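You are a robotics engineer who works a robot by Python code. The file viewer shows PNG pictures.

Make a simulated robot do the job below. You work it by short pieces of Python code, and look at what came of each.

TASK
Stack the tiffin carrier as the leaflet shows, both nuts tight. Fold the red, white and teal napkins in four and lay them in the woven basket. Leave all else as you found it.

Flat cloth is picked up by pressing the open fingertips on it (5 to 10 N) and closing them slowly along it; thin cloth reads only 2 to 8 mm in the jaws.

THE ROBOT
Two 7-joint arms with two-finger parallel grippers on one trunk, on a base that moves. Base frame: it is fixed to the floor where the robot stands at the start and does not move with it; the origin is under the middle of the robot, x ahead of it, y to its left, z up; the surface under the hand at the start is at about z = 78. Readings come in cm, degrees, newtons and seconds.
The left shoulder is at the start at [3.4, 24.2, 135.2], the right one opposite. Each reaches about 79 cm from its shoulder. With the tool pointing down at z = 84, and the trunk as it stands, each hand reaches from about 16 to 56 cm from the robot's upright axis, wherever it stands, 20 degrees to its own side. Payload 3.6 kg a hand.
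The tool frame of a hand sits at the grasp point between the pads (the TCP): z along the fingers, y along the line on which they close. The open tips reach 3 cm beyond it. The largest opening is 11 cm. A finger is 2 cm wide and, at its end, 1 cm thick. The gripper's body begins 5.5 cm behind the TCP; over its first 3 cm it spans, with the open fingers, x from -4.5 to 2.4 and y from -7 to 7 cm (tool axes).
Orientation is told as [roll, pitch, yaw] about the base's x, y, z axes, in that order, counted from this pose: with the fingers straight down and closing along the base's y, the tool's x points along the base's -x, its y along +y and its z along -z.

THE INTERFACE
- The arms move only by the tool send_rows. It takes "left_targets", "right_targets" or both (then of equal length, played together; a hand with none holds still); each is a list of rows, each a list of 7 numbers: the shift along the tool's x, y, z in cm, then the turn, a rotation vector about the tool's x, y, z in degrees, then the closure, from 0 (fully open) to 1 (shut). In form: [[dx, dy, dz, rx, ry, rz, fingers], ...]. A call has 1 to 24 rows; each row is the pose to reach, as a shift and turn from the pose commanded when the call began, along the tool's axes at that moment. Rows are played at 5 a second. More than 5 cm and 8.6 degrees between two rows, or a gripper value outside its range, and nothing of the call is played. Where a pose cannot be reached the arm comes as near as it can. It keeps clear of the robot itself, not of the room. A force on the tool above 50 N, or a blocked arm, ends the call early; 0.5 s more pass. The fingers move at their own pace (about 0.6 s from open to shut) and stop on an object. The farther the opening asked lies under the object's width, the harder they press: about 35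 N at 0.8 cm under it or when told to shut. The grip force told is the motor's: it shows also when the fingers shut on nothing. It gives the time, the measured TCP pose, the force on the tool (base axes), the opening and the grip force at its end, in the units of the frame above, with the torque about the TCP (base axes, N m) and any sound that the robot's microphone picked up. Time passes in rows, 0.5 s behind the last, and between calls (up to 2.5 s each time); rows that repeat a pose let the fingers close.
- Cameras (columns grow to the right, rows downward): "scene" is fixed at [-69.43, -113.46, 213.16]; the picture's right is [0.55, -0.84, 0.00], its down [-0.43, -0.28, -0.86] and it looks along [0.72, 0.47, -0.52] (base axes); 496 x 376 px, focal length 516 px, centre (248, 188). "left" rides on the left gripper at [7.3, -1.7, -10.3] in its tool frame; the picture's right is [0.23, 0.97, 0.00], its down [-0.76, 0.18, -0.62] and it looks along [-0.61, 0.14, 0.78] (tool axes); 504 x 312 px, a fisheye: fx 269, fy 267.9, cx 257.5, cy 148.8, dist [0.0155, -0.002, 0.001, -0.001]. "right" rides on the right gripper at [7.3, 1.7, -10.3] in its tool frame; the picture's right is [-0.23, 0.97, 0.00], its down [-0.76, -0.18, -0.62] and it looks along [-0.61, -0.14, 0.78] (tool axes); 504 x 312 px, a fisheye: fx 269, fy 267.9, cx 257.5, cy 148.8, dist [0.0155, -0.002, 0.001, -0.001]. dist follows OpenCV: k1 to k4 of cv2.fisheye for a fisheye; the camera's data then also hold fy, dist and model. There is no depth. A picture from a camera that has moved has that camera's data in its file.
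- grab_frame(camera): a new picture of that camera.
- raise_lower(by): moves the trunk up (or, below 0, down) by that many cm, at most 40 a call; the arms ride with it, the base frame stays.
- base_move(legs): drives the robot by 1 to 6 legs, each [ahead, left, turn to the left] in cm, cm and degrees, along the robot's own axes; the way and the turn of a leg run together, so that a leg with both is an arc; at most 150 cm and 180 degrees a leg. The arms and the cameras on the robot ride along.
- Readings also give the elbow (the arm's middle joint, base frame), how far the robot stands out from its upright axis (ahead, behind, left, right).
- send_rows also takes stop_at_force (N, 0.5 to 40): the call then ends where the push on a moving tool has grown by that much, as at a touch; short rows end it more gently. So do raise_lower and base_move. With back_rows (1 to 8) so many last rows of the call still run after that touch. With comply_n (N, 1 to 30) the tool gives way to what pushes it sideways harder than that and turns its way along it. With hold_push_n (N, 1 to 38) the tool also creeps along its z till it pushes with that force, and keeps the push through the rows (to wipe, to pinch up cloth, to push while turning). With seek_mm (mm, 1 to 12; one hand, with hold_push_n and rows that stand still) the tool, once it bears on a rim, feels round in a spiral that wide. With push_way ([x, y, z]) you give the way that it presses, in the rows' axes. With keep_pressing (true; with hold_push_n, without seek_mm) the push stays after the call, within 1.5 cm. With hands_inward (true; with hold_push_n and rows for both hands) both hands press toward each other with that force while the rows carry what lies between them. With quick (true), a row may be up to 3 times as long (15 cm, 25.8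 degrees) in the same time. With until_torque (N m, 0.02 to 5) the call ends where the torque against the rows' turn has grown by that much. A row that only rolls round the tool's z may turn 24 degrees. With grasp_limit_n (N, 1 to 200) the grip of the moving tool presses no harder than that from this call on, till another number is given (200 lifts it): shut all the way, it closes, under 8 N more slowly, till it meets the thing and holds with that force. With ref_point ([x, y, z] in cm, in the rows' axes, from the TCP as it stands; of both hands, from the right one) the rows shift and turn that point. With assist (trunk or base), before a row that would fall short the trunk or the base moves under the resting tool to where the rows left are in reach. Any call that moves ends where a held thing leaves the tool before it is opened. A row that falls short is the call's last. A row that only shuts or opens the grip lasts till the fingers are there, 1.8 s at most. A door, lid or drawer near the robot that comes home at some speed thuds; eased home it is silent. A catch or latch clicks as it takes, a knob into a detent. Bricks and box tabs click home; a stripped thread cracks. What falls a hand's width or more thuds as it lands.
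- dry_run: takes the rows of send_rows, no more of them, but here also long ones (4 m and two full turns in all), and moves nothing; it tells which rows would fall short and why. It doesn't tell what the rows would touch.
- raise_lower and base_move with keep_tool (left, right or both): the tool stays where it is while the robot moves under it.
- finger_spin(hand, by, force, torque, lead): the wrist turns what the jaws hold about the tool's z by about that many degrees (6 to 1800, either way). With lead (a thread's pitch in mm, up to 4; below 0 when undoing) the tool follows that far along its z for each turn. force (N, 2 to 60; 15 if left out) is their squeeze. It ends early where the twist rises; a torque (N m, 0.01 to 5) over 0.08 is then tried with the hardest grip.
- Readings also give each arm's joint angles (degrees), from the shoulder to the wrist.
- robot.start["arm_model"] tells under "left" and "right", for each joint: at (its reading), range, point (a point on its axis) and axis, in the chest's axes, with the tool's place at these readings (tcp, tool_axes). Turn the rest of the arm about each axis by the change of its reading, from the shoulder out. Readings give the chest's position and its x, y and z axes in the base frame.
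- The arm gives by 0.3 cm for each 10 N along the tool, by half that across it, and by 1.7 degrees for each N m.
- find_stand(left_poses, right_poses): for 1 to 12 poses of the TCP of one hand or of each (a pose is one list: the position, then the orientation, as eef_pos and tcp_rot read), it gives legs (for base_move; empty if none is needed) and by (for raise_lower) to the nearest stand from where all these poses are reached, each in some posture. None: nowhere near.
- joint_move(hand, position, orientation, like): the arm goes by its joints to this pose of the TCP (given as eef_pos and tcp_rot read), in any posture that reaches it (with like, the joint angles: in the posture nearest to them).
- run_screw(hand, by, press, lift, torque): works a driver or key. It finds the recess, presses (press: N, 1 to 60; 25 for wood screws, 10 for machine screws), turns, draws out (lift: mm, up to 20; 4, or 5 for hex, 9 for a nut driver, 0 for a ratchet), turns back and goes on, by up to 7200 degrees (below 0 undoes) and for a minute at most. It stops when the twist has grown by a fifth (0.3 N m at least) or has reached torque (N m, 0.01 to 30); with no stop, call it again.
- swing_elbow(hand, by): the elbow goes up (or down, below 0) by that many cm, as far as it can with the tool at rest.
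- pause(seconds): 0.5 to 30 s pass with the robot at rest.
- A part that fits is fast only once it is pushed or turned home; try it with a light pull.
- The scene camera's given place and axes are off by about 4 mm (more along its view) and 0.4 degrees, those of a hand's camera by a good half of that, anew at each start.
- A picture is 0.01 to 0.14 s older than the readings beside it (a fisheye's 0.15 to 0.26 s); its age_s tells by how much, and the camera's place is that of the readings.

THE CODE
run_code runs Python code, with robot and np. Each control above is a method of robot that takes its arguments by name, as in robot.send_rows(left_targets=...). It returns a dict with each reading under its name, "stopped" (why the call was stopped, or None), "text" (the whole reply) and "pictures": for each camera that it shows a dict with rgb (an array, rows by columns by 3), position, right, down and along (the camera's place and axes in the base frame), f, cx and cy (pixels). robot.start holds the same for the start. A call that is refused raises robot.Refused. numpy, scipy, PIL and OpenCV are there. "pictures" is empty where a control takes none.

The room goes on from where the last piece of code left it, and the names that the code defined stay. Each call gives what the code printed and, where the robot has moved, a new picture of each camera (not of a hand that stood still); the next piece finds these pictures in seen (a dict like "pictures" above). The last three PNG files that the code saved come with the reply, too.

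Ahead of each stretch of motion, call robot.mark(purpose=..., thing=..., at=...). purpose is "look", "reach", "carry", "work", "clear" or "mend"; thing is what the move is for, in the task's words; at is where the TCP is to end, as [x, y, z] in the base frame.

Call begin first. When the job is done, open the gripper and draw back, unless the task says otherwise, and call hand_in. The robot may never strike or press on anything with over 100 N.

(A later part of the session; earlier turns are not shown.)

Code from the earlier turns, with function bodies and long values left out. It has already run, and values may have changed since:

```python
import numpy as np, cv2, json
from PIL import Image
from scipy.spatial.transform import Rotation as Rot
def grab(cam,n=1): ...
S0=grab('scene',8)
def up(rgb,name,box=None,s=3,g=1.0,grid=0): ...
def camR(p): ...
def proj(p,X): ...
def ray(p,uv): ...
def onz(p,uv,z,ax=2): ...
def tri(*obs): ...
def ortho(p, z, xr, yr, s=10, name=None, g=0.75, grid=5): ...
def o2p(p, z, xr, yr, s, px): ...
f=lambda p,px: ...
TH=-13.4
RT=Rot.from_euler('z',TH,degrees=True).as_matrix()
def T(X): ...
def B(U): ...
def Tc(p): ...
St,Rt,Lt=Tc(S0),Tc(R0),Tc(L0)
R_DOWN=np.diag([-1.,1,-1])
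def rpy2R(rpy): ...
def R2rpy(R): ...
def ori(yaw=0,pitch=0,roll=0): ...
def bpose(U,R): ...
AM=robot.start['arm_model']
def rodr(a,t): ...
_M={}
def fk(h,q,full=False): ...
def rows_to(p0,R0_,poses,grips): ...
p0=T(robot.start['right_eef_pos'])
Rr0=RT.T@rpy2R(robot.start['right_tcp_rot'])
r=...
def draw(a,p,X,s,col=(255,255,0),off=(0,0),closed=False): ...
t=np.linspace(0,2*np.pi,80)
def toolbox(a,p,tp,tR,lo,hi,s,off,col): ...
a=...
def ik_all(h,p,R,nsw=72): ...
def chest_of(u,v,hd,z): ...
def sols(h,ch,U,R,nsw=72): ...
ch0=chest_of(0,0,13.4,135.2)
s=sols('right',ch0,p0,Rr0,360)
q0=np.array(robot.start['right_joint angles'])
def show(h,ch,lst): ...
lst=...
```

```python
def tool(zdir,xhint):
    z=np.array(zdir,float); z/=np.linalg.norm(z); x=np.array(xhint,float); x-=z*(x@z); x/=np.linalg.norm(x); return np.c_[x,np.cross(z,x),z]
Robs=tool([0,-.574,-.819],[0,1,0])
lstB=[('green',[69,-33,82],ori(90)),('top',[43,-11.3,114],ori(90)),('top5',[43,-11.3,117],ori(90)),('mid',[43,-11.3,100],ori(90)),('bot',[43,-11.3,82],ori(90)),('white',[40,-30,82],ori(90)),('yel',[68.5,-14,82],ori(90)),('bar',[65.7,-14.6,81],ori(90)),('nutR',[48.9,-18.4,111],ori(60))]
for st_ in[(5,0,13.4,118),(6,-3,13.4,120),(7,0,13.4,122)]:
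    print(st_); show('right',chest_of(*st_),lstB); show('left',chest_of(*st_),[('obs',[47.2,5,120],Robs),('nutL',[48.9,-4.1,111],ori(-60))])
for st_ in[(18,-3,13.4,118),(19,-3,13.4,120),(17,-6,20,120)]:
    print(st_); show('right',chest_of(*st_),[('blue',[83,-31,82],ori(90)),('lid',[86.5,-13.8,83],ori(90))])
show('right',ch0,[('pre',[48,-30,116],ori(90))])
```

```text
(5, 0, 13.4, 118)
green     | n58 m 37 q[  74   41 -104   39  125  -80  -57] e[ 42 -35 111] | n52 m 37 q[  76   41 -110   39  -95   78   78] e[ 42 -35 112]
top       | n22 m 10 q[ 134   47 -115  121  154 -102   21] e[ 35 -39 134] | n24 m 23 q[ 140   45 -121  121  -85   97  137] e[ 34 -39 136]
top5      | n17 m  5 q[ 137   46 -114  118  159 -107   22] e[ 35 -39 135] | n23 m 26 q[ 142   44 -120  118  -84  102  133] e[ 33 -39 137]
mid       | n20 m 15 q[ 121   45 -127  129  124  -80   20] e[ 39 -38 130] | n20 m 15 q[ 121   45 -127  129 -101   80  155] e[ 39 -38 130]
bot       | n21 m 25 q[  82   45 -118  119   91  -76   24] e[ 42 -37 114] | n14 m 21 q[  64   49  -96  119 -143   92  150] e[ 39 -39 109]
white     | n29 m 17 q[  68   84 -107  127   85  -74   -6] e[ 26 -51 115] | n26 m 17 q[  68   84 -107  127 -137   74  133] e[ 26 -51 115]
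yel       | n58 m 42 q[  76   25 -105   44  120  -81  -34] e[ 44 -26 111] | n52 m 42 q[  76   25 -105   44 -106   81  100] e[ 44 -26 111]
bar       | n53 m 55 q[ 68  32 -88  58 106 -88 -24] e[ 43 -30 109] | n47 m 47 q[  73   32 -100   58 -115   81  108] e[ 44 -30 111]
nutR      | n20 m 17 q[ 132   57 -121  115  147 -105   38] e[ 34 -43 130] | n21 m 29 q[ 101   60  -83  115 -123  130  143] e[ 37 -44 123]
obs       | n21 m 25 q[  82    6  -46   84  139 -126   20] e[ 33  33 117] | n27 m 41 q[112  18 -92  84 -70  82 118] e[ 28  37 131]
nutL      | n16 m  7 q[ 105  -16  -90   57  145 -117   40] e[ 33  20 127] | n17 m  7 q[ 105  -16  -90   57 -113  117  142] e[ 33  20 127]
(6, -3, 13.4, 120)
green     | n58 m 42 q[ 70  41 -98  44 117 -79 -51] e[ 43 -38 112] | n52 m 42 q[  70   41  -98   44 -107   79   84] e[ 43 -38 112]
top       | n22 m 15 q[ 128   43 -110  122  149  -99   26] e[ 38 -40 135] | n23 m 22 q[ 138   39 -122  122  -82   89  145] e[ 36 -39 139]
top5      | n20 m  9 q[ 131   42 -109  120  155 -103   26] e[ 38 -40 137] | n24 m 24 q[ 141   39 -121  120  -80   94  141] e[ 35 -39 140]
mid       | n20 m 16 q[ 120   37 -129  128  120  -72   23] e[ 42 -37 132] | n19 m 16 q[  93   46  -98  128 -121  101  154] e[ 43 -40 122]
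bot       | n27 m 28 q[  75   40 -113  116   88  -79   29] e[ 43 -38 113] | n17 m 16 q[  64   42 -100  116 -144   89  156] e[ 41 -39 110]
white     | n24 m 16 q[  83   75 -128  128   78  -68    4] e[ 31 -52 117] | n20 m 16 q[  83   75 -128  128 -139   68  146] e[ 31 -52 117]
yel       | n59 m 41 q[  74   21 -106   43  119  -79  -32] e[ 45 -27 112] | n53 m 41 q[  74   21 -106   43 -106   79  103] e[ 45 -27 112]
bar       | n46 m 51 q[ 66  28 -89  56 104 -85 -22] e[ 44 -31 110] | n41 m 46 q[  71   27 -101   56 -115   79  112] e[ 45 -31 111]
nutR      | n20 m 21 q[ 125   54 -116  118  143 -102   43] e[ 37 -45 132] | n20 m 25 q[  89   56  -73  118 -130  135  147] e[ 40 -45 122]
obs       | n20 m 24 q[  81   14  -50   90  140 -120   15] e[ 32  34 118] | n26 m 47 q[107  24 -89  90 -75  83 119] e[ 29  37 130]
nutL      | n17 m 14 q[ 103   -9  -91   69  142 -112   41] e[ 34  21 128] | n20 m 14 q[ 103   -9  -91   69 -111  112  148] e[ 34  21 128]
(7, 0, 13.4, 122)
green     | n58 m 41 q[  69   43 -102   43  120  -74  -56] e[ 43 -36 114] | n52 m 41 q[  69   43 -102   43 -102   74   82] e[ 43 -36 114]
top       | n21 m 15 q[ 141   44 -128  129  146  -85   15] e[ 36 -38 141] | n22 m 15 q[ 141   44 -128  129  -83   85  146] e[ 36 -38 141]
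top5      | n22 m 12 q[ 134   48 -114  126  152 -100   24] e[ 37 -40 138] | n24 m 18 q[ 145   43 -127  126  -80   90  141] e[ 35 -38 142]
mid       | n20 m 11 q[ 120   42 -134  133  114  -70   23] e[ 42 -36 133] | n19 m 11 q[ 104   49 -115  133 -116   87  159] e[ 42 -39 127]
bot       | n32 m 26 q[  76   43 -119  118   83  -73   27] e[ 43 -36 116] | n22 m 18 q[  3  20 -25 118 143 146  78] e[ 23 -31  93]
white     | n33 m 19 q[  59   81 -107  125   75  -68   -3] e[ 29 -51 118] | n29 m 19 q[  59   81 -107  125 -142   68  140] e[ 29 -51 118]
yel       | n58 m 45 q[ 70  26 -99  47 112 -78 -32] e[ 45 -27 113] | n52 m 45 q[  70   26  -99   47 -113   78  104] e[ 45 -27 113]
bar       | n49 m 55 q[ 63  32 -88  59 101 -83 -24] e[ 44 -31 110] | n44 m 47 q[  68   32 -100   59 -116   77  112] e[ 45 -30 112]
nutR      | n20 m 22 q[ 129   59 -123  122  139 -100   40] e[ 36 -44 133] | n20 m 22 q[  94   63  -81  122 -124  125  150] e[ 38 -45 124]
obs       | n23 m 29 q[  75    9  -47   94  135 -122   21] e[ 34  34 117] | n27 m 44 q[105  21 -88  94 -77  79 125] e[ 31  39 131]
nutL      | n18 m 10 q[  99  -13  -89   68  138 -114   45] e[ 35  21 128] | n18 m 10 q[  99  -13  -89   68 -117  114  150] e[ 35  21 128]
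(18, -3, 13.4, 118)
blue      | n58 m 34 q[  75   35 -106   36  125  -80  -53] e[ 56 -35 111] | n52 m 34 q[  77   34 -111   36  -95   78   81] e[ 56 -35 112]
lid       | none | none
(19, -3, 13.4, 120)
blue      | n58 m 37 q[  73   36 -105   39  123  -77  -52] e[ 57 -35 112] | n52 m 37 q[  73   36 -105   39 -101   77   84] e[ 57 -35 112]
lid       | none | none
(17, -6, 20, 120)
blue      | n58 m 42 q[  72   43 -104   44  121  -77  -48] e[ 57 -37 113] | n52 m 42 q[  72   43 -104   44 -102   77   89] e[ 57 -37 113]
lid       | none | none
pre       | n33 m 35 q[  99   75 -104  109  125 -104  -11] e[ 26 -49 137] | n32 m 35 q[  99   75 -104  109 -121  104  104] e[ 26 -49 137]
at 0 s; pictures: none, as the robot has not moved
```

```python
from scipy.interpolate import PchipInterpolator
from scipy.spatial.transform import Slerp
ST=dict(robot.start); GR={'left':0.,'right':0.}
def upd(r,show=True):
    for k,v in r.items():
        if k not in('pictures',): ST[k]=v
    if show:
        s='t=%.1f stopped=%s'%(ST['time'],r.get('stopped'))
        for h in('left','right'):
            if h+'_eef_pos' in r:
                p,R=pose(h); s+='\n %s p%s rpy%s F%s M%s w%.2f g%.0f q%s e%s'%(h[0],p,np.round(R2rpy(R),1),np.round(T(ST[h+'_ft_force']),1),T(ST[h+'_torque']),ST[h+'_grip_width'],ST[h+'_gripper_force'],np.round(ST[h+'_joint angles']).astype(int),np.round(T(ST[h+'_elbow'])).astype(int))
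        ex={k:v for k,v in r.items() if not k.startswith(('left_','right_')) and k not in('pictures','text','time','stopped','chest position','chest axes','trunk travel left (down, up)','robot x, y, heading','stands out')}
        if ex: s+='\n '+str(ex)
        print(s)
    return r
def pose(h): return T(ST[h+'_eef_pos']),RT.T@rpy2R(ST[h+'_tcp_rot'])
def chest(): return T(ST['chest position']),RT.T@np.array(ST['chest axes']).T
def base(): 
    x,y,hd=ST['robot x, y, heading']; return np.r_[T([x,y,0])[:2],hd-TH]
def mark(purpose,thing,U): robot.mark(purpose=purpose,thing=thing,at=[float(x) for x in B(U)])
def W2G(w): return float(np.clip(1-w/11,0,1))
def curve(h,wps,v,w):
    """wps: (pos, R or None, closure or None); smooth curve, with the number of rows it needs"""
    p0,Ra=pose(h); P=[p0];Rs=[Ra];G=[GR[h]]
    for wp in wps:
        wp=list(wp)+[None]*(3-len(wp))
        P.append(P[-1] if wp[0] is None else np.asarray(wp[0],float)); Rs.append(Rs[-1] if wp[1] is None else wp[1]); G.append(G[-1] if wp[2] is None else wp[2])
    d=[max(np.linalg.norm(P[i+1]-P[i])/v,np.degrees(Rot.from_matrix(Rs[i].T@Rs[i+1]).magnitude())/w,1e-3 if abs(G[i+1]-G[i])<1e-6 else 1) for i in range(len(P)-1)]
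    s=np.r_[0,np.cumsum(d)]; L=s[-1]; s=s/L
    fp=PchipInterpolator(s,np.array(P)); fr=Slerp(s,Rot.from_matrix(Rs)); fg=lambda t:np.interp(t,s,G)
    return fp,fr,fg,L
def plan(left=None,right=None,v=4.,w=7.5,n=None,hold=0,ease=True):
    cs={h:curve(h,wp,v,w) for h,wp in(('left',left),('right',right)) if wp is not None}
    L=max(c[3] for c in cs.values()); N=n or max(1,int(np.ceil(L+(1.0 if ease and L>2 else 0)-1e-6)))
    while True:
        st=np.ones(N)
        if ease and N>3: st[0]=.6; st[-1]=.4
        t=np.clip(np.cumsum(st)/st.sum(),0,1); out={}; ok=True
        for h,(fp,fr,fg,_) in cs.items():
            P=fp(np.r_[0,t]); Rs=fr(np.r_[0,t])
            if np.linalg.norm(np.diff(P,axis=0),axis=1).max()>4.9 or np.degrees((Rs[:-1].inv()*Rs[1:]).magnitude()).max()>8.4: ok=False
            o=[(P[i+1],Rs[i+1].as_matrix(),float(fg(t[i]))) for i in range(N)]; out[h]=o+[o[-1]]*hold
        if ok: return out
        N+=1
def mkrows(pl,i0=0,i1=None,ref=None):
    a={}
    for h,o in pl.items():
        p0,Ra=pose(h) if ref is None else ref[h]
        a[h+'_targets']=rows_to(p0,Ra,[(p,R) for p,R,g in o[i0:i1]],[g for p,R,g in o[i0:i1]])
    return a
def dry(pl):
    q={h:(o if len(o)<=24 else [o[i] for i in np.round(np.linspace(0,len(o)-1,24)).astype(int)]) for h,o in pl.items()}
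    return robot.dry_run(**mkrows(q))['text']
def play(pl,check=True,show=True,**kw):
    if check:
        t=dry(pl)
        if 'short' in t: raise RuntimeError(t)
    N=len(next(iter(pl.values()))); k=int(np.ceil(N/24)); cuts=np.round(np.linspace(0,N,k+1)).astype(int)
    for a,b in zip(cuts[:-1],cuts[1:]):
        ref=None if a==0 else {h:o[a-1][:2] for h,o in pl.items()}
        r=upd(robot.send_rows(**mkrows(pl,a,b,ref),**kw),show and b==N)
        for h,o in pl.items(): GR[h]=o[b-1][2]
        if r['stopped']:
            if b!=N: upd(r)
            break
    return r
def mv(left=None,right=None,v=4.,w=7.5,n=None,hold=0,ease=True,check=True,show=True,**kw):
    return play(plan(left,right,v,w,n,hold,ease),check,show,**kw)
def jsim(h,U,R,like,ch=None,q0=None):
    ch=ch or chest(); s=sols(h,ch,U,R,180); q1=min(s,key=lambda x:np.linalg.norm(x[0]-like))[0]; q0=np.array(ST[h+'_joint angles']) if q0 is None else q0
    print('to',np.round(q1))
    for t in np.linspace(0,1,9):
        p,Rr,P,A=fk(h,q0+(q1-q0)*t,True); print(' tcp',np.round(ch[1]@p+ch[0]),'z',ch[1]@Rr[:,2],'elbow',np.round(ch[1]@P[3]+ch[0]))
    return q1
def jmove(h,U,R,like):
    b=bpose(U,R); return upd(robot.joint_move(hand=h,position=[float(x) for x in b[:3]],orientation=[float(x) for x in b[3:]],like=[float(x) for x in like]))
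def G(cam,n=4): return Tc(grab(cam,n))
print(base(),chest())
qa=jsim('right',[48,-30,116],ori(90),[70,70,-65,109,125,-110,0])
print(dry(plan(right=[([48,-30,116],ori(90),.8)])))
```

```text
[-0.09  0.2  13.2 ] (array([  1.45,   0.31, 135.21]), array([[ 0.97, -0.23,  0.04],
       [ 0.23,  0.97,  0.01],
       [-0.04,  0.  ,  1.  ]]))
to [  71.   74.  -65.  109.  126. -118.   -4.]
 tcp [ 42. -27. 137.] z [-0.01  0.01 -1.  ] elbow [ 19. -46. 154.]
 tcp [ 42. -32. 135.] z [ 0.02  0.03 -1.  ] elbow [ 17. -48. 151.]
 tcp [ 42. -36. 133.] z [ 0.03  0.06 -1.  ] elbow [ 16. -51. 148.]
 tcp [ 42. -38. 129.] z [ 0.03  0.1  -0.99] elbow [ 16. -52. 144.]
 tcp [ 43. -39. 126.] z [ 0.01  0.12 -0.99] elbow [ 16. -53. 140.]
 tcp [ 44. -38. 122.] z [-0.01  0.13 -0.99] elbow [ 18. -53. 137.]
 tcp [ 45. -36. 119.] z [-0.02  0.12 -0.99] elbow [ 20. -52. 135.]
 tcp [ 46. -33. 117.] z [-0.02  0.07 -1.  ] elbow [ 23. -51. 133.]
 tcp [ 48. -30. 116.] z [ 0.  0. -1.] elbow [ 26. -49. 132.]
every row is in reach
at 0 s; pictures: scene
```

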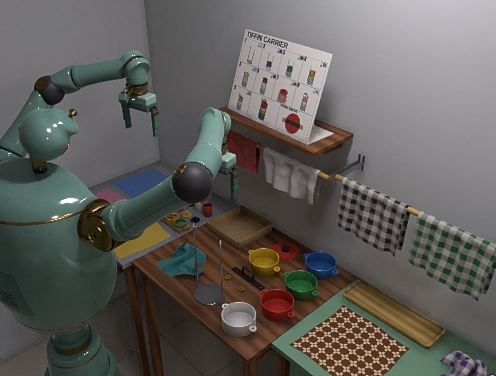

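```python
mark('reach','blue tin',[48,-30,116])
r=jmove('right',[48,-30,116],ori(90),[85,74,-85,109,125,-110,-8])
R1=G('right'); S1=G('scene'); up(R1['rgb'],'a.png',s=3,g=.7,grid=20)
```

```text
t=3.6 stopped=None
 l p[ 40.37   8.4  145.37] rpy[-0.2  0.  13.6] F[0.1 0.1 0.3] M[-0.02  0.01  0.  ] w11.00 g0 q[ 135    2  -99   64  -94  128 -163] e[ 21  28 156]
 r p[ 47.99 -30.01 115.97] rpy[ 0.4  0.  89.7] F[-0.1 -0.2 -0.1] M[ 0.02 -0.01  0.  ] w11.00 g0 q[  84   75  -81  109  126 -112   -6] e[ 26 -49 134]
at 4 s; pictures: scene, right, a.png
```

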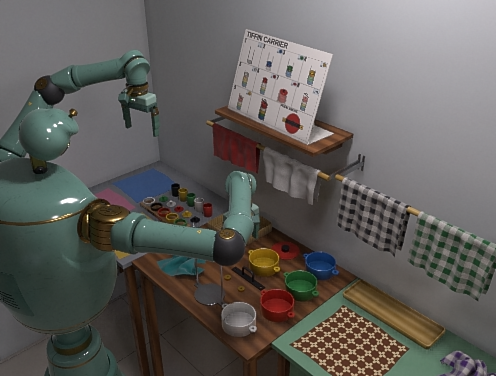

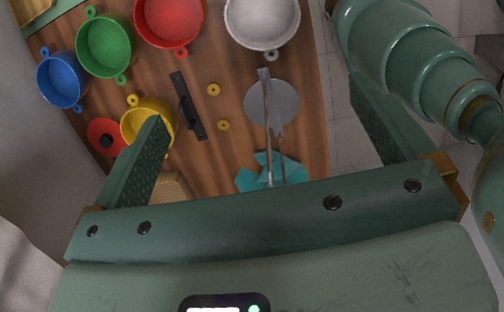

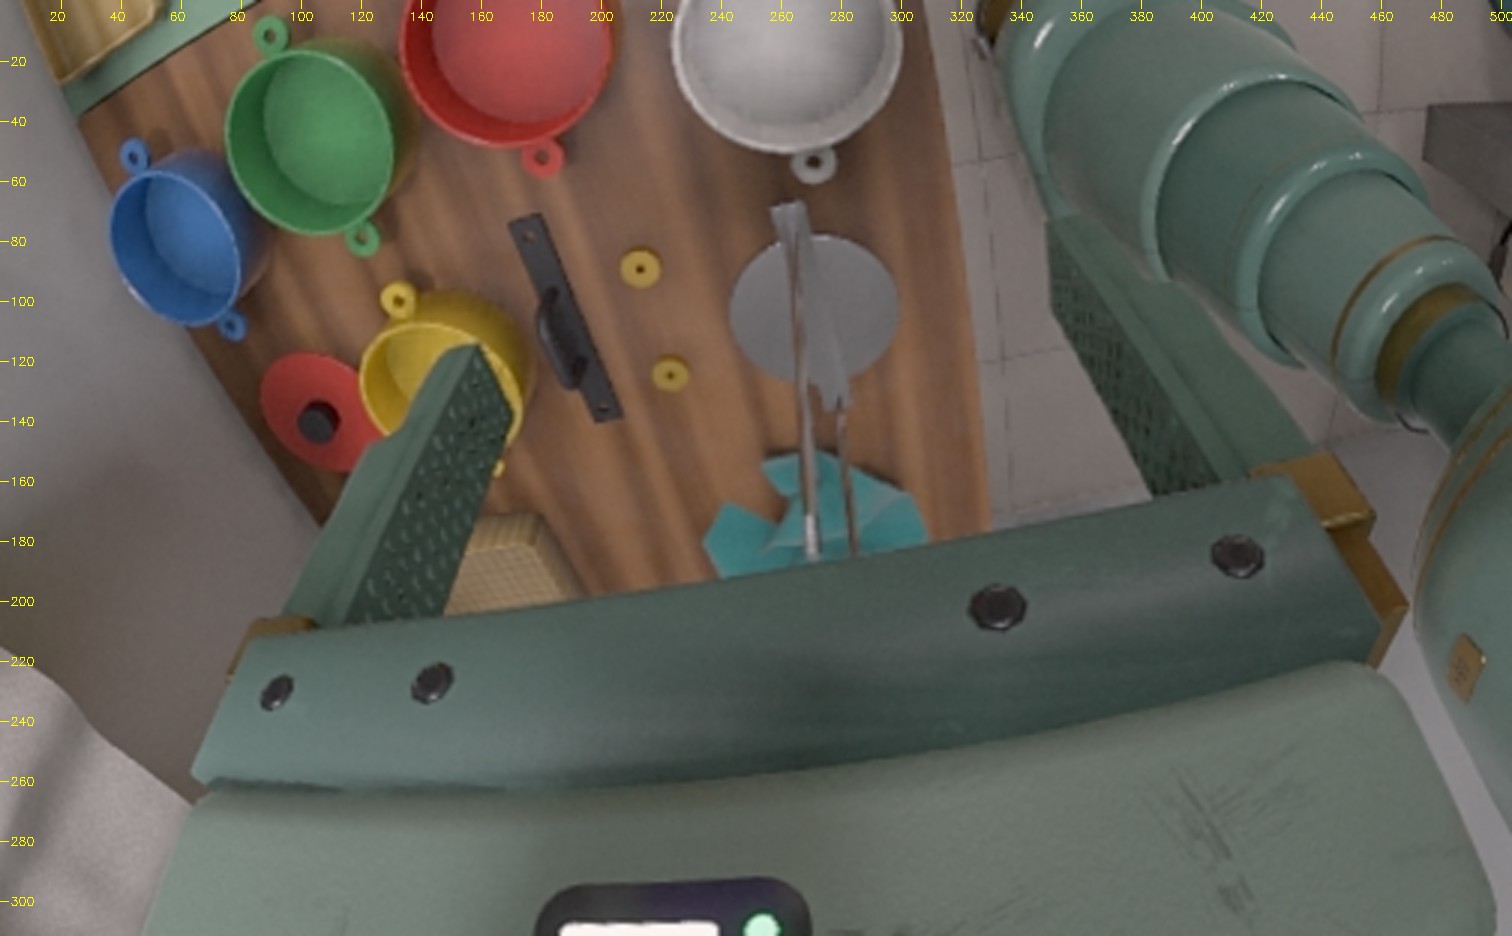

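```python
a=ortho(R1,83,(38,98),(-46,0),16,None);b=ortho(Rt,83,(38,98),(-46,0),16,None); Image.fromarray(np.hstack([a,b])).save('a.png')
a=ortho(R1,78.4,(40,72),(-26,2),24,None,grid=2);b=ortho(Rt,78.4,(40,72),(-26,2),24,None,grid=2); Image.fromarray(np.hstack([a,b])).save('b.png')
up(S1['rgb'],'c.png',(190,90,370,260),s=7,g=.7,grid=10)
```

```text
at 4 s; pictures: a.png, b.png, c.png
```

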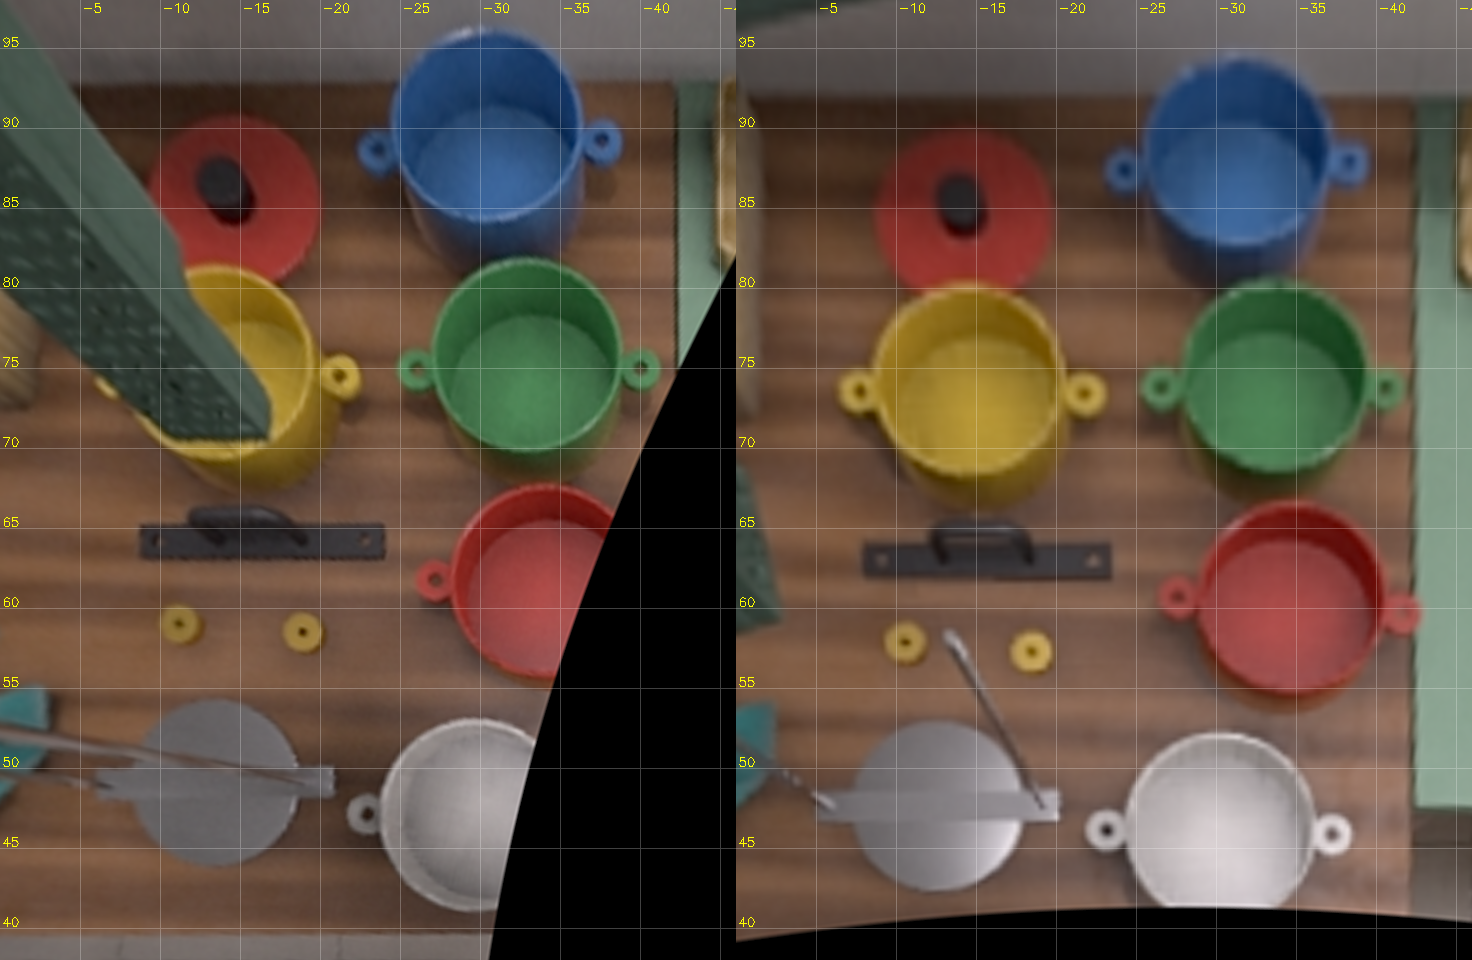

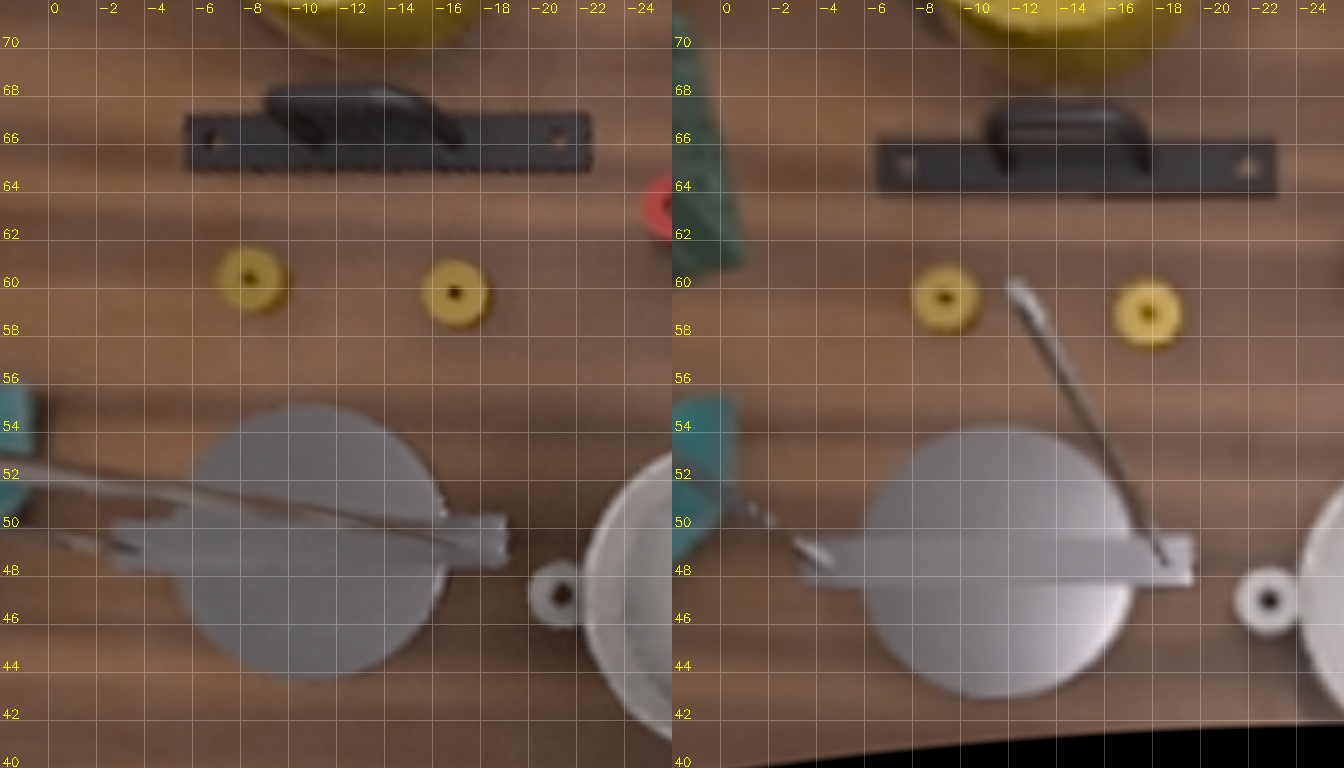

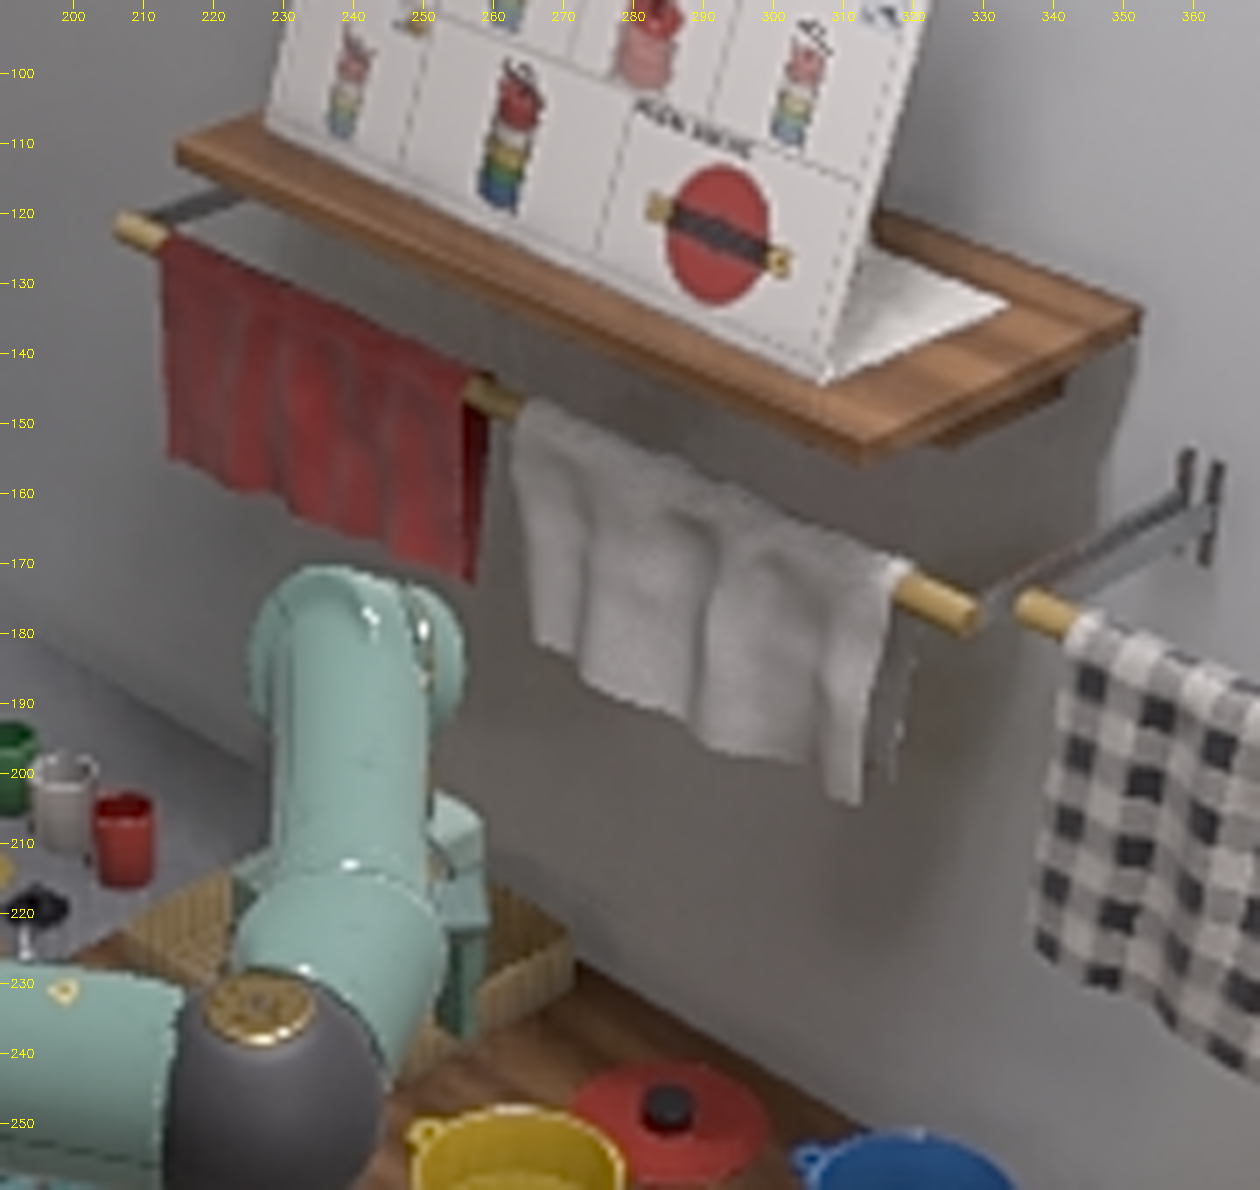

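```python
a=up(R1['rgb'],'a.png',s=3,g=.6)
for z,r_ in[(0,27),(15,25),(30,22),(45,18),(60,14),(75,10),(100,15),(115,18)]:
    draw(a,R1,np.c_[r_*np.cos(t),r_*np.sin(t),z+0*t] if False else np.c_[r_*np.cos(np.linspace(0,6.29,80)),r_*np.sin(np.linspace(0,6.29,80)),np.full(80,z)],3)
Image.fromarray(a[:,800:]).save('a.png')
print(ST['stands out'])
for q in[(133,300),(143,370),(152,300),(158,370),(250,372),(281,365)]: print(q,onz(St,q,41,0),onz(St,q,36,0))
print(onz(St,(213,124),79.5,0),onz(St,(213.5,155),78.5,0),onz(St,(257,173),78.5,0),onz(St,(266,181),78.5,0),onz(St,(312.5,204.5),78.5,0))
```

```text
[47.0, 27.0, 30.0, 60.0]
(133, 300) [41.   36.5  47.75] [36.   26.59 57.8 ]
(143, 370) [41.   37.41 -0.42] [36.   27.45 12.56]
(152, 300) [41.   19.4  59.48] [36.   10.54 68.83]
(158, 370) [41.   22.27 12.96] [36.   13.22 25.13]
(250, 372) [ 41.   -40.65  67.51] [ 36.   -45.87  76.37]
(281, 365) [ 41.   -54.55  83.12] [ 36.   -58.92  91.02]
[ 79.5   21.37 127.96] [ 78.5   20.59 114.64] [ 78.5   -5.04 116.65] [ 78.5   -9.88 115.2 ] [ 78.5  -32.64 115.43]
at 4 s; pictures: a.png
```

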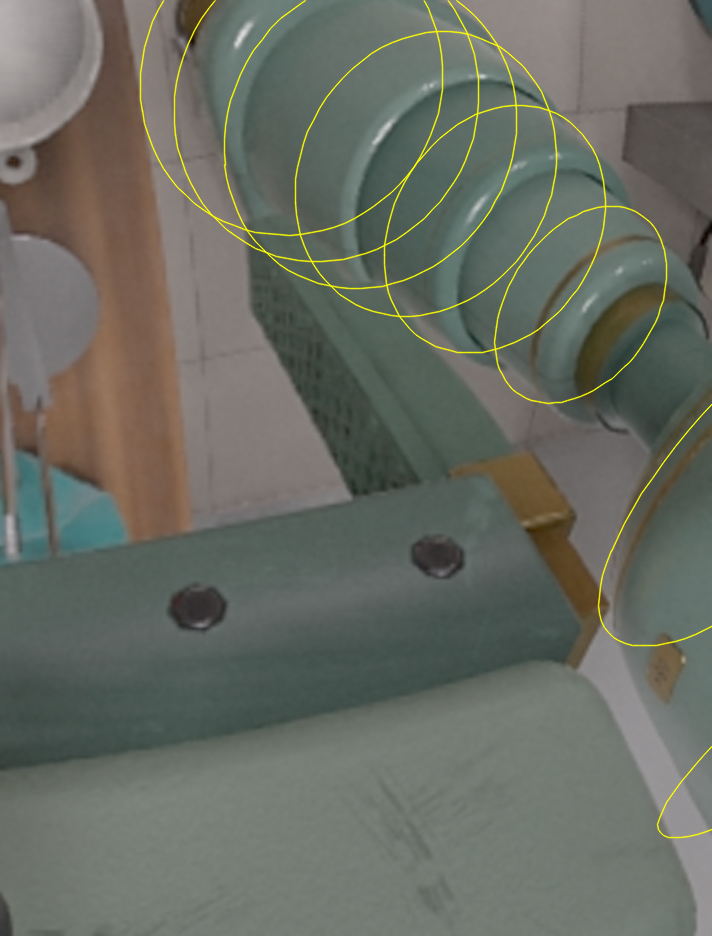

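```python
def drive(u,v,hd=None,**kw):
    b=base(); a=np.radians(b[2]); d=np.array([u,v])-b[:2]; turn=0 if hd is None else hd-b[2]
    am=a+np.radians(turn)/2; k=1 if abs(turn)<1e-6 else (np.radians(turn)/2)/np.sin(np.radians(turn)/2)
    leg=[float(k*(d[0]*np.cos(am)+d[1]*np.sin(am))),float(k*(-d[0]*np.sin(am)+d[1]*np.cos(am))),float(turn)]
    r=upd(robot.base_move(legs=[leg],**kw)); print(' base',base(),'chest',chest()[0]); return r
def lift(by,**kw):
    r=upd(robot.raise_lower(by=float(by),**kw)); print(' chest',chest()[0],ST['chest axes'][0]); return r
mark('reach','blue tin',[67,-33,101])
r=lift(-15)
R2=G('right')
r=drive(19,-3)
R3=G('right'); L3=G('left')
up(R3['rgb'],'a.png',s=3,g=.7,grid=20); up(R2['rgb'],'b.png',s=3,g=.7,grid=20)
```

```text
t=6.0 stopped=None
 l p[ 40.34   8.41 130.53] rpy[-0.2  0.  13.5] F[0.2 0.8 0.4] M[-0.11  0.03 -0.02] w11.00 g0 q[ 143    5  -98   72  -90  125 -156] e[ 23  30 142]
 r p[ 47.87 -29.98 101.08] rpy[-0.1  0.2 90.2] F[-0.4  0.   0. ] M[ 0.   -0.05  0.02] w11.00 g0 q[  69   80  -58  117  126 -117   -2] e[ 27 -50 118]
 chest [  4.65   1.1  120.32] [0.9911, 0.0, -0.1332]
t=8.8 stopped=None
 l p[ 59.63   5.11 130.44] rpy[-0.2  0.  13.5] F[-0.1 -0.1  0.5] M[ 0.01 -0.01  0.  ] w11.00 g0 q[ 143    5  -98   72  -89  125 -155] e[ 42  27 142]
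 r p[ 67.13 -33.24 101.02] rpy[ 0.   0.2 90.1] F[0.  0.  0.1] M[ 0.01 -0.01 -0.01] w11.00 g0 q[  69   80  -59  116  126 -117   -2] e[ 46 -53 118]
 base [19.29 -3.   13.3 ] chest [ 23.93  -2.1  120.31]
at 9 s; pictures: scene, right, left, a.png, b.png
```

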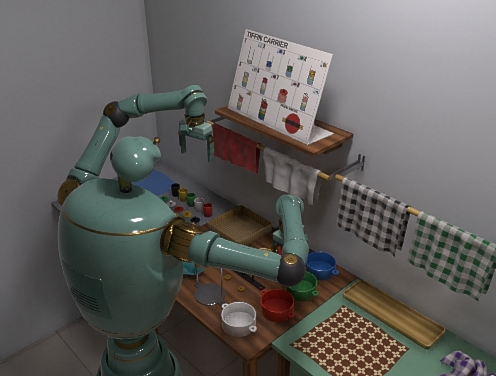

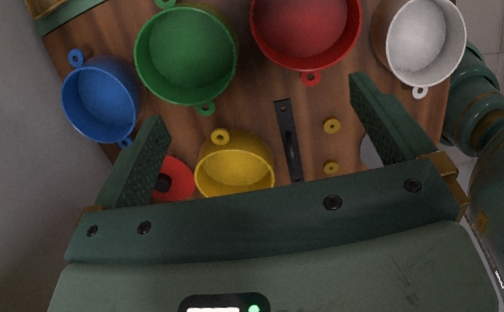

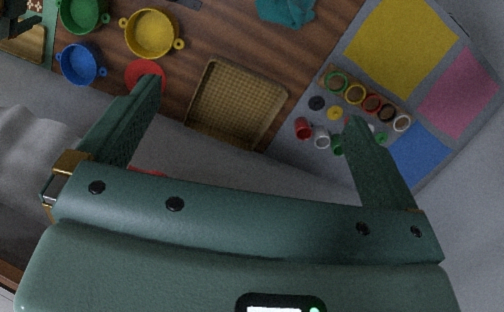

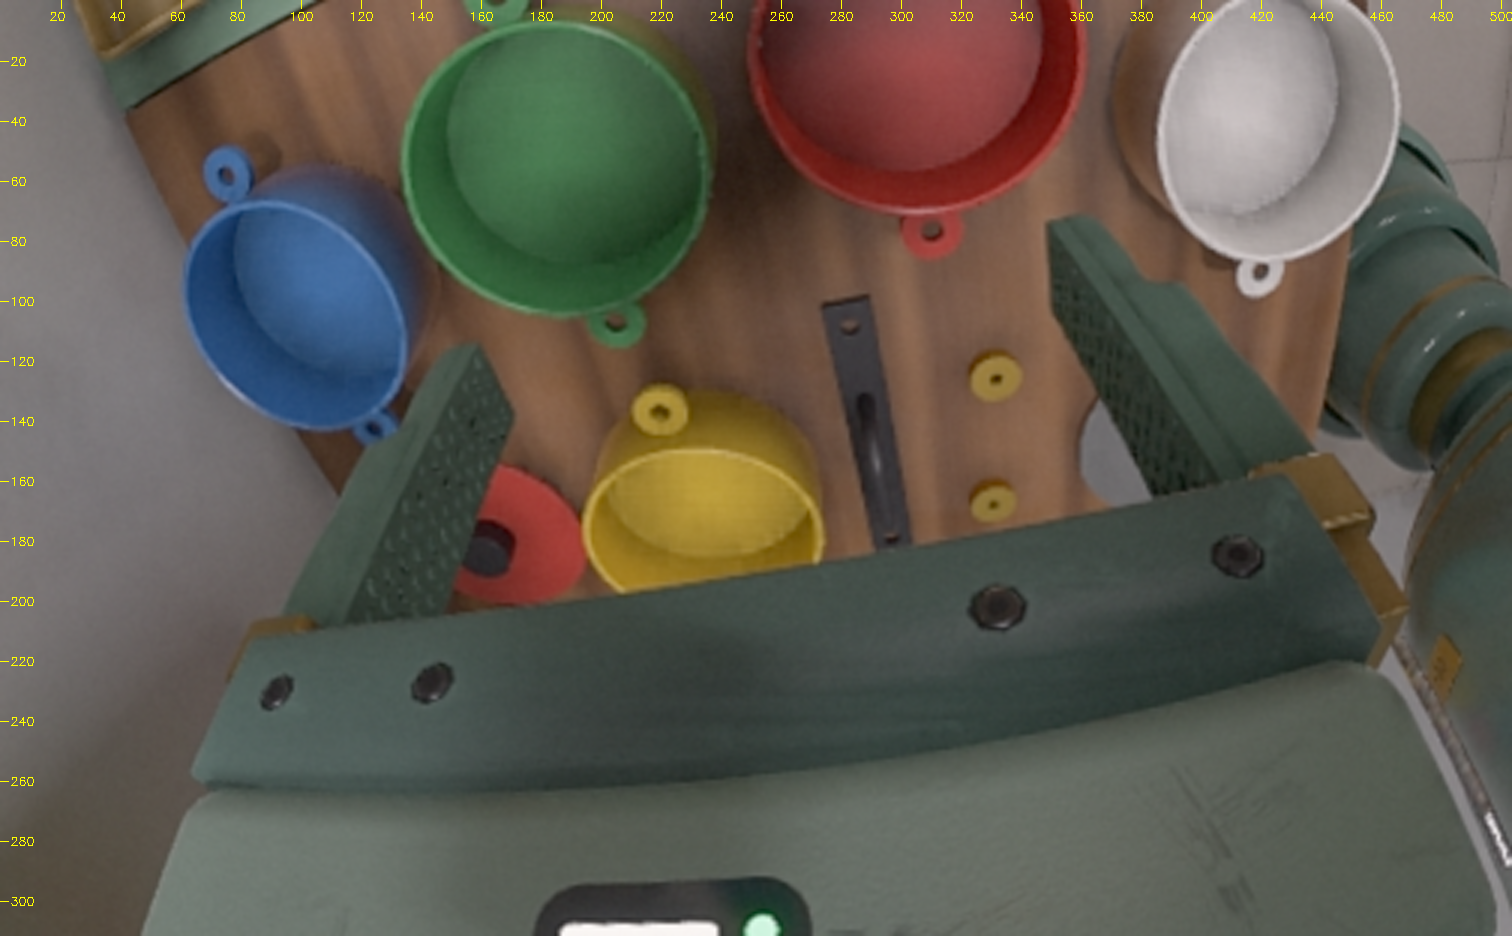

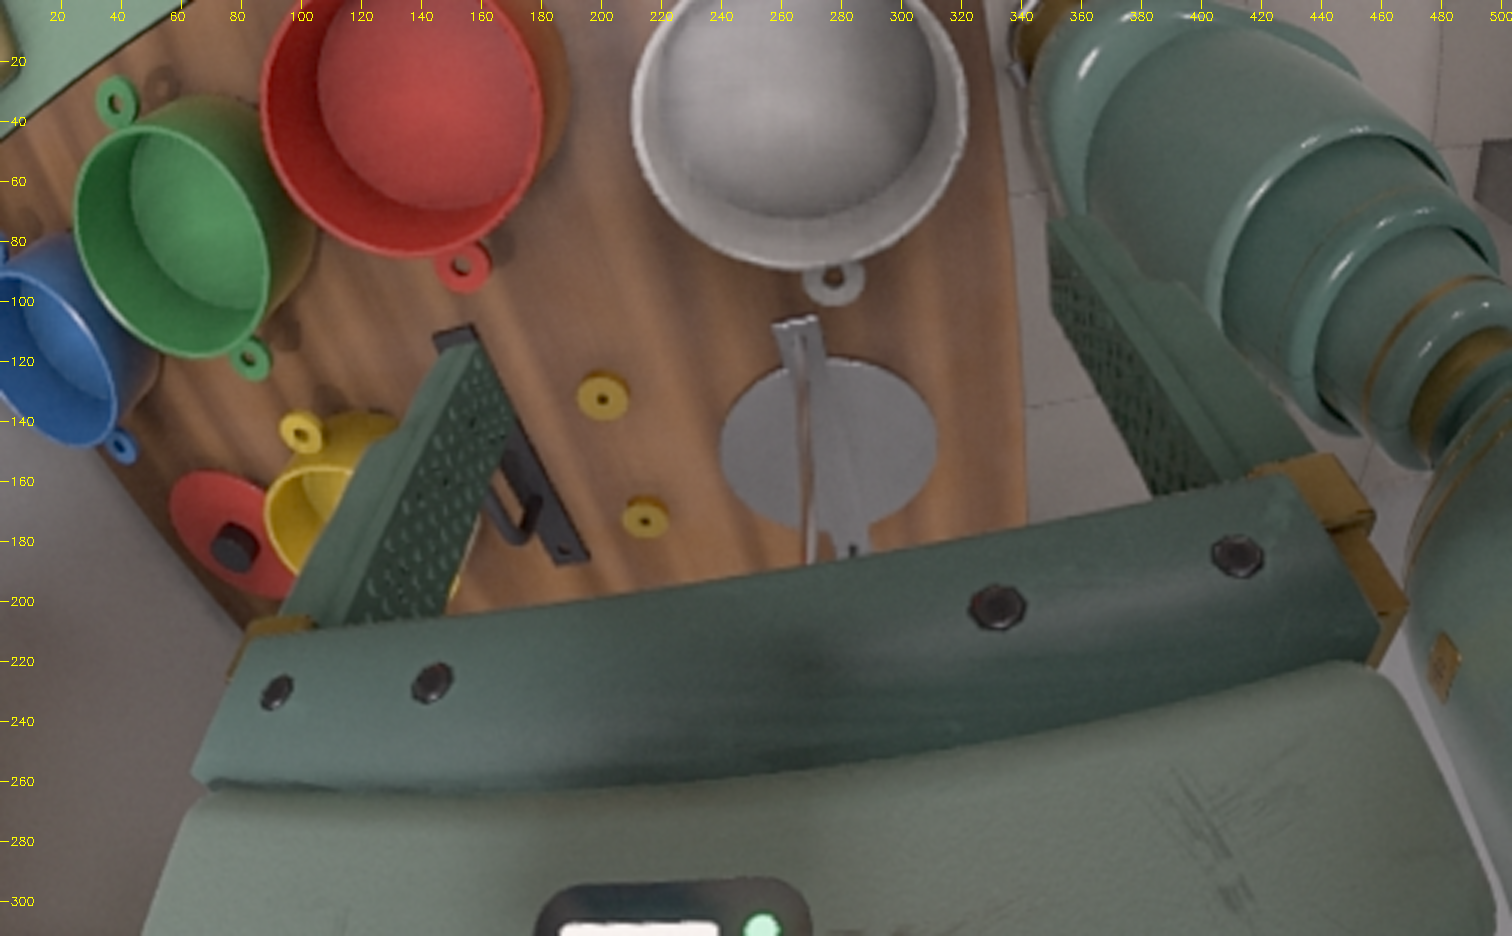

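```python
k3=lambda x,y:(x/3-.5,y/3-.5)
for n,a,b,c in[('greenL',(248,358),(617,323),(362,238)),('redL',(462,265),(932,230),(542,157)),('whL',(834,277),(1260,271),(814,162)),('yelR',(301,433),(660,410),(398,300)),('blueL',(119,446),(374,428),(231,326)),('nutR',(602,399),(996,379),(640,269)),('nutL',(645,521),(993,504),(670,375)),('barL',(565,551),(891,537),(603,408))]:
    print(n,*tri((R2,k3(*a)),(R3,k3(*b))),'|',*tri((R2,k3(*a)),(R3,k3(*b)),(R1,k3(*c))))
a=ortho(R3,83.6,(66,98),(-44,-20),26,None,grid=2);b=ortho(R3,82.8,(66,98),(-44,-20),26,None,grid=2); Image.fromarray(np.hstack([a,b])).save('a.png')
a=ortho(R3,83.6,(38,70),(-44,-20),26,None,grid=2);b=ortho(R2,83.6,(38,70),(-44,-20),26,None,grid=2); Image.fromarray(np.hstack([a,b])).save('b.png')
```

```text
greenL [ 75.68 -25.73  81.69] [[-0.0, -0.3], [0.0, 0.3]] | [ 75.7  -25.73  81.71] [[-0.2, -0.2], [-0.1, 0.4], [0.2, -0.1]]
redL [ 62.09 -26.91  81.61] [[-0.1, -0.7], [0.0, 0.8]] | [ 62.13 -26.93  81.69] [[-0.6, -0.6], [-0.2, 0.9], [0.5, -0.2]]
whL [ 47.07 -22.56  81.69] [[-0.0, -0.8], [0.0, 0.7]] | [ 47.11 -22.57  81.74] [[-0.4, -0.7], [-0.0, 0.9], [0.3, -0.2]]
yelR [ 75.32 -20.78  81.57] [[-0.0, -0.6], [0.0, 0.7]] | [ 75.34 -20.8   81.62] [[-0.3, -0.5], [-0.2, 0.8], [0.4, -0.1]]
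blueL [ 90.06 -23.16  81.47] [[-0.0, -0.4], [0.0, 0.5]] | [ 90.13 -23.11  81.42] [[0.0, -0.4], [-0.1, 0.7], [0.0, -0.2]]
nutR [ 59.58 -17.19  78.92] [[-0.0, -0.6], [0.0, 0.6]] | [ 59.6  -17.23  78.98] [[-0.4, -0.5], [-0.1, 0.7], [0.3, -0.1]]
nutL [60.19 -8.65 78.8 ] [[-0.0, -0.5], [0.0, 0.5]] | [60.21 -8.74 78.89] [[-0.4, -0.5], [-0.0, 0.5], [0.3, -0.0]]
barL [66.21 -6.6  77.99] [[-0.0, -0.7], [0.0, 0.7]] | [66.22 -6.68 78.07] [[-0.3, -0.7], [-0.0, 0.7], [0.3, -0.0]]
at 9 s; pictures: a.png, b.png
```

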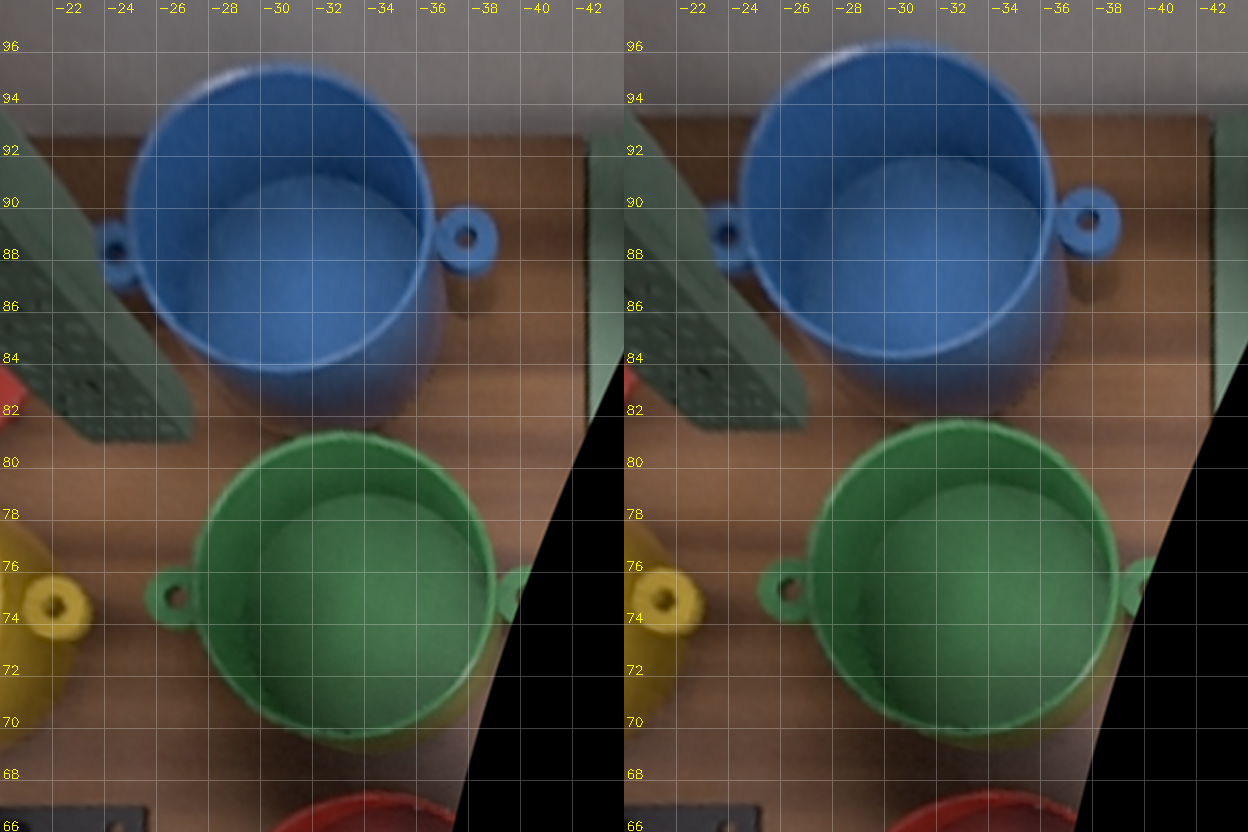

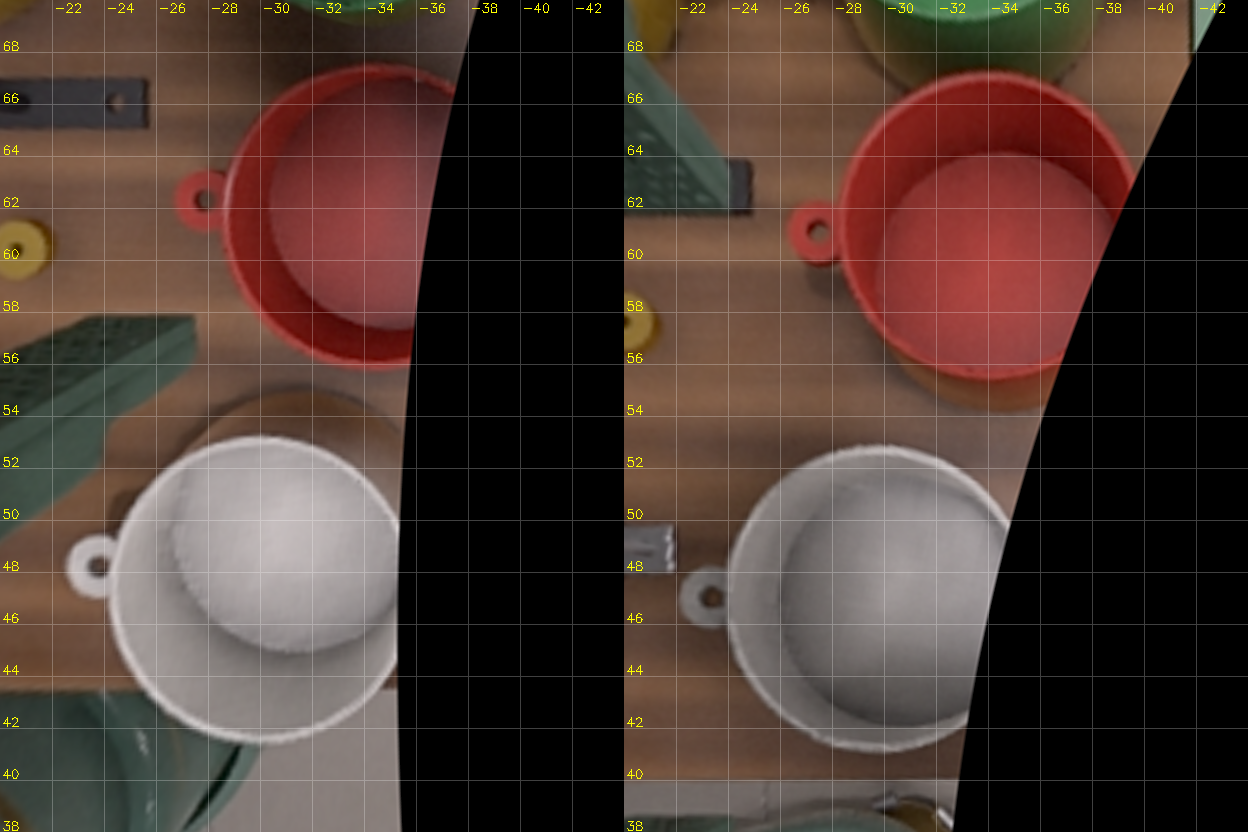

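```python
mark('reach','blue tin',[84.2,-30.8,87.3])
r=mv(right=[([75,-32,90.5],ori(91),W2G(4)),([84.2,-30.8,87.3],ori(92),W2G(1.7))])
print(chest()[0])
R4=G('right'); up(R4['rgb'],'a.png',s=3,g=.7,grid=20)
ortho(R4,83.1,(76,98),(-42,-20),36,'b.png',grid=1)
```

```text
t=10.6 stopped=None
 l p[ 59.68   5.13 130.41] rpy[-0.2  0.  13.5] F[ 0.  -0.1  0.2] M[ 0.   -0.01  0.  ] w11.00 g0 q[ 143    5  -98   73  -89  125 -155] e[ 42  27 142]
 r p[ 84.13 -30.76  87.29] rpy[ 0.2 -0.2 91.8] F[ 0.1 -0.4 -0.1] M[0.04 0.02 0.  ] w1.68 g0 q[  67   45  -59   60  101 -105  -35] e[ 57 -40 109]
 {"right joints allow a turn about the tool's z of": [210.0, -130.0]}
[ 23.97  -2.09 120.3 ]
at 11 s; pictures: scene, right, a.png, b.png
```

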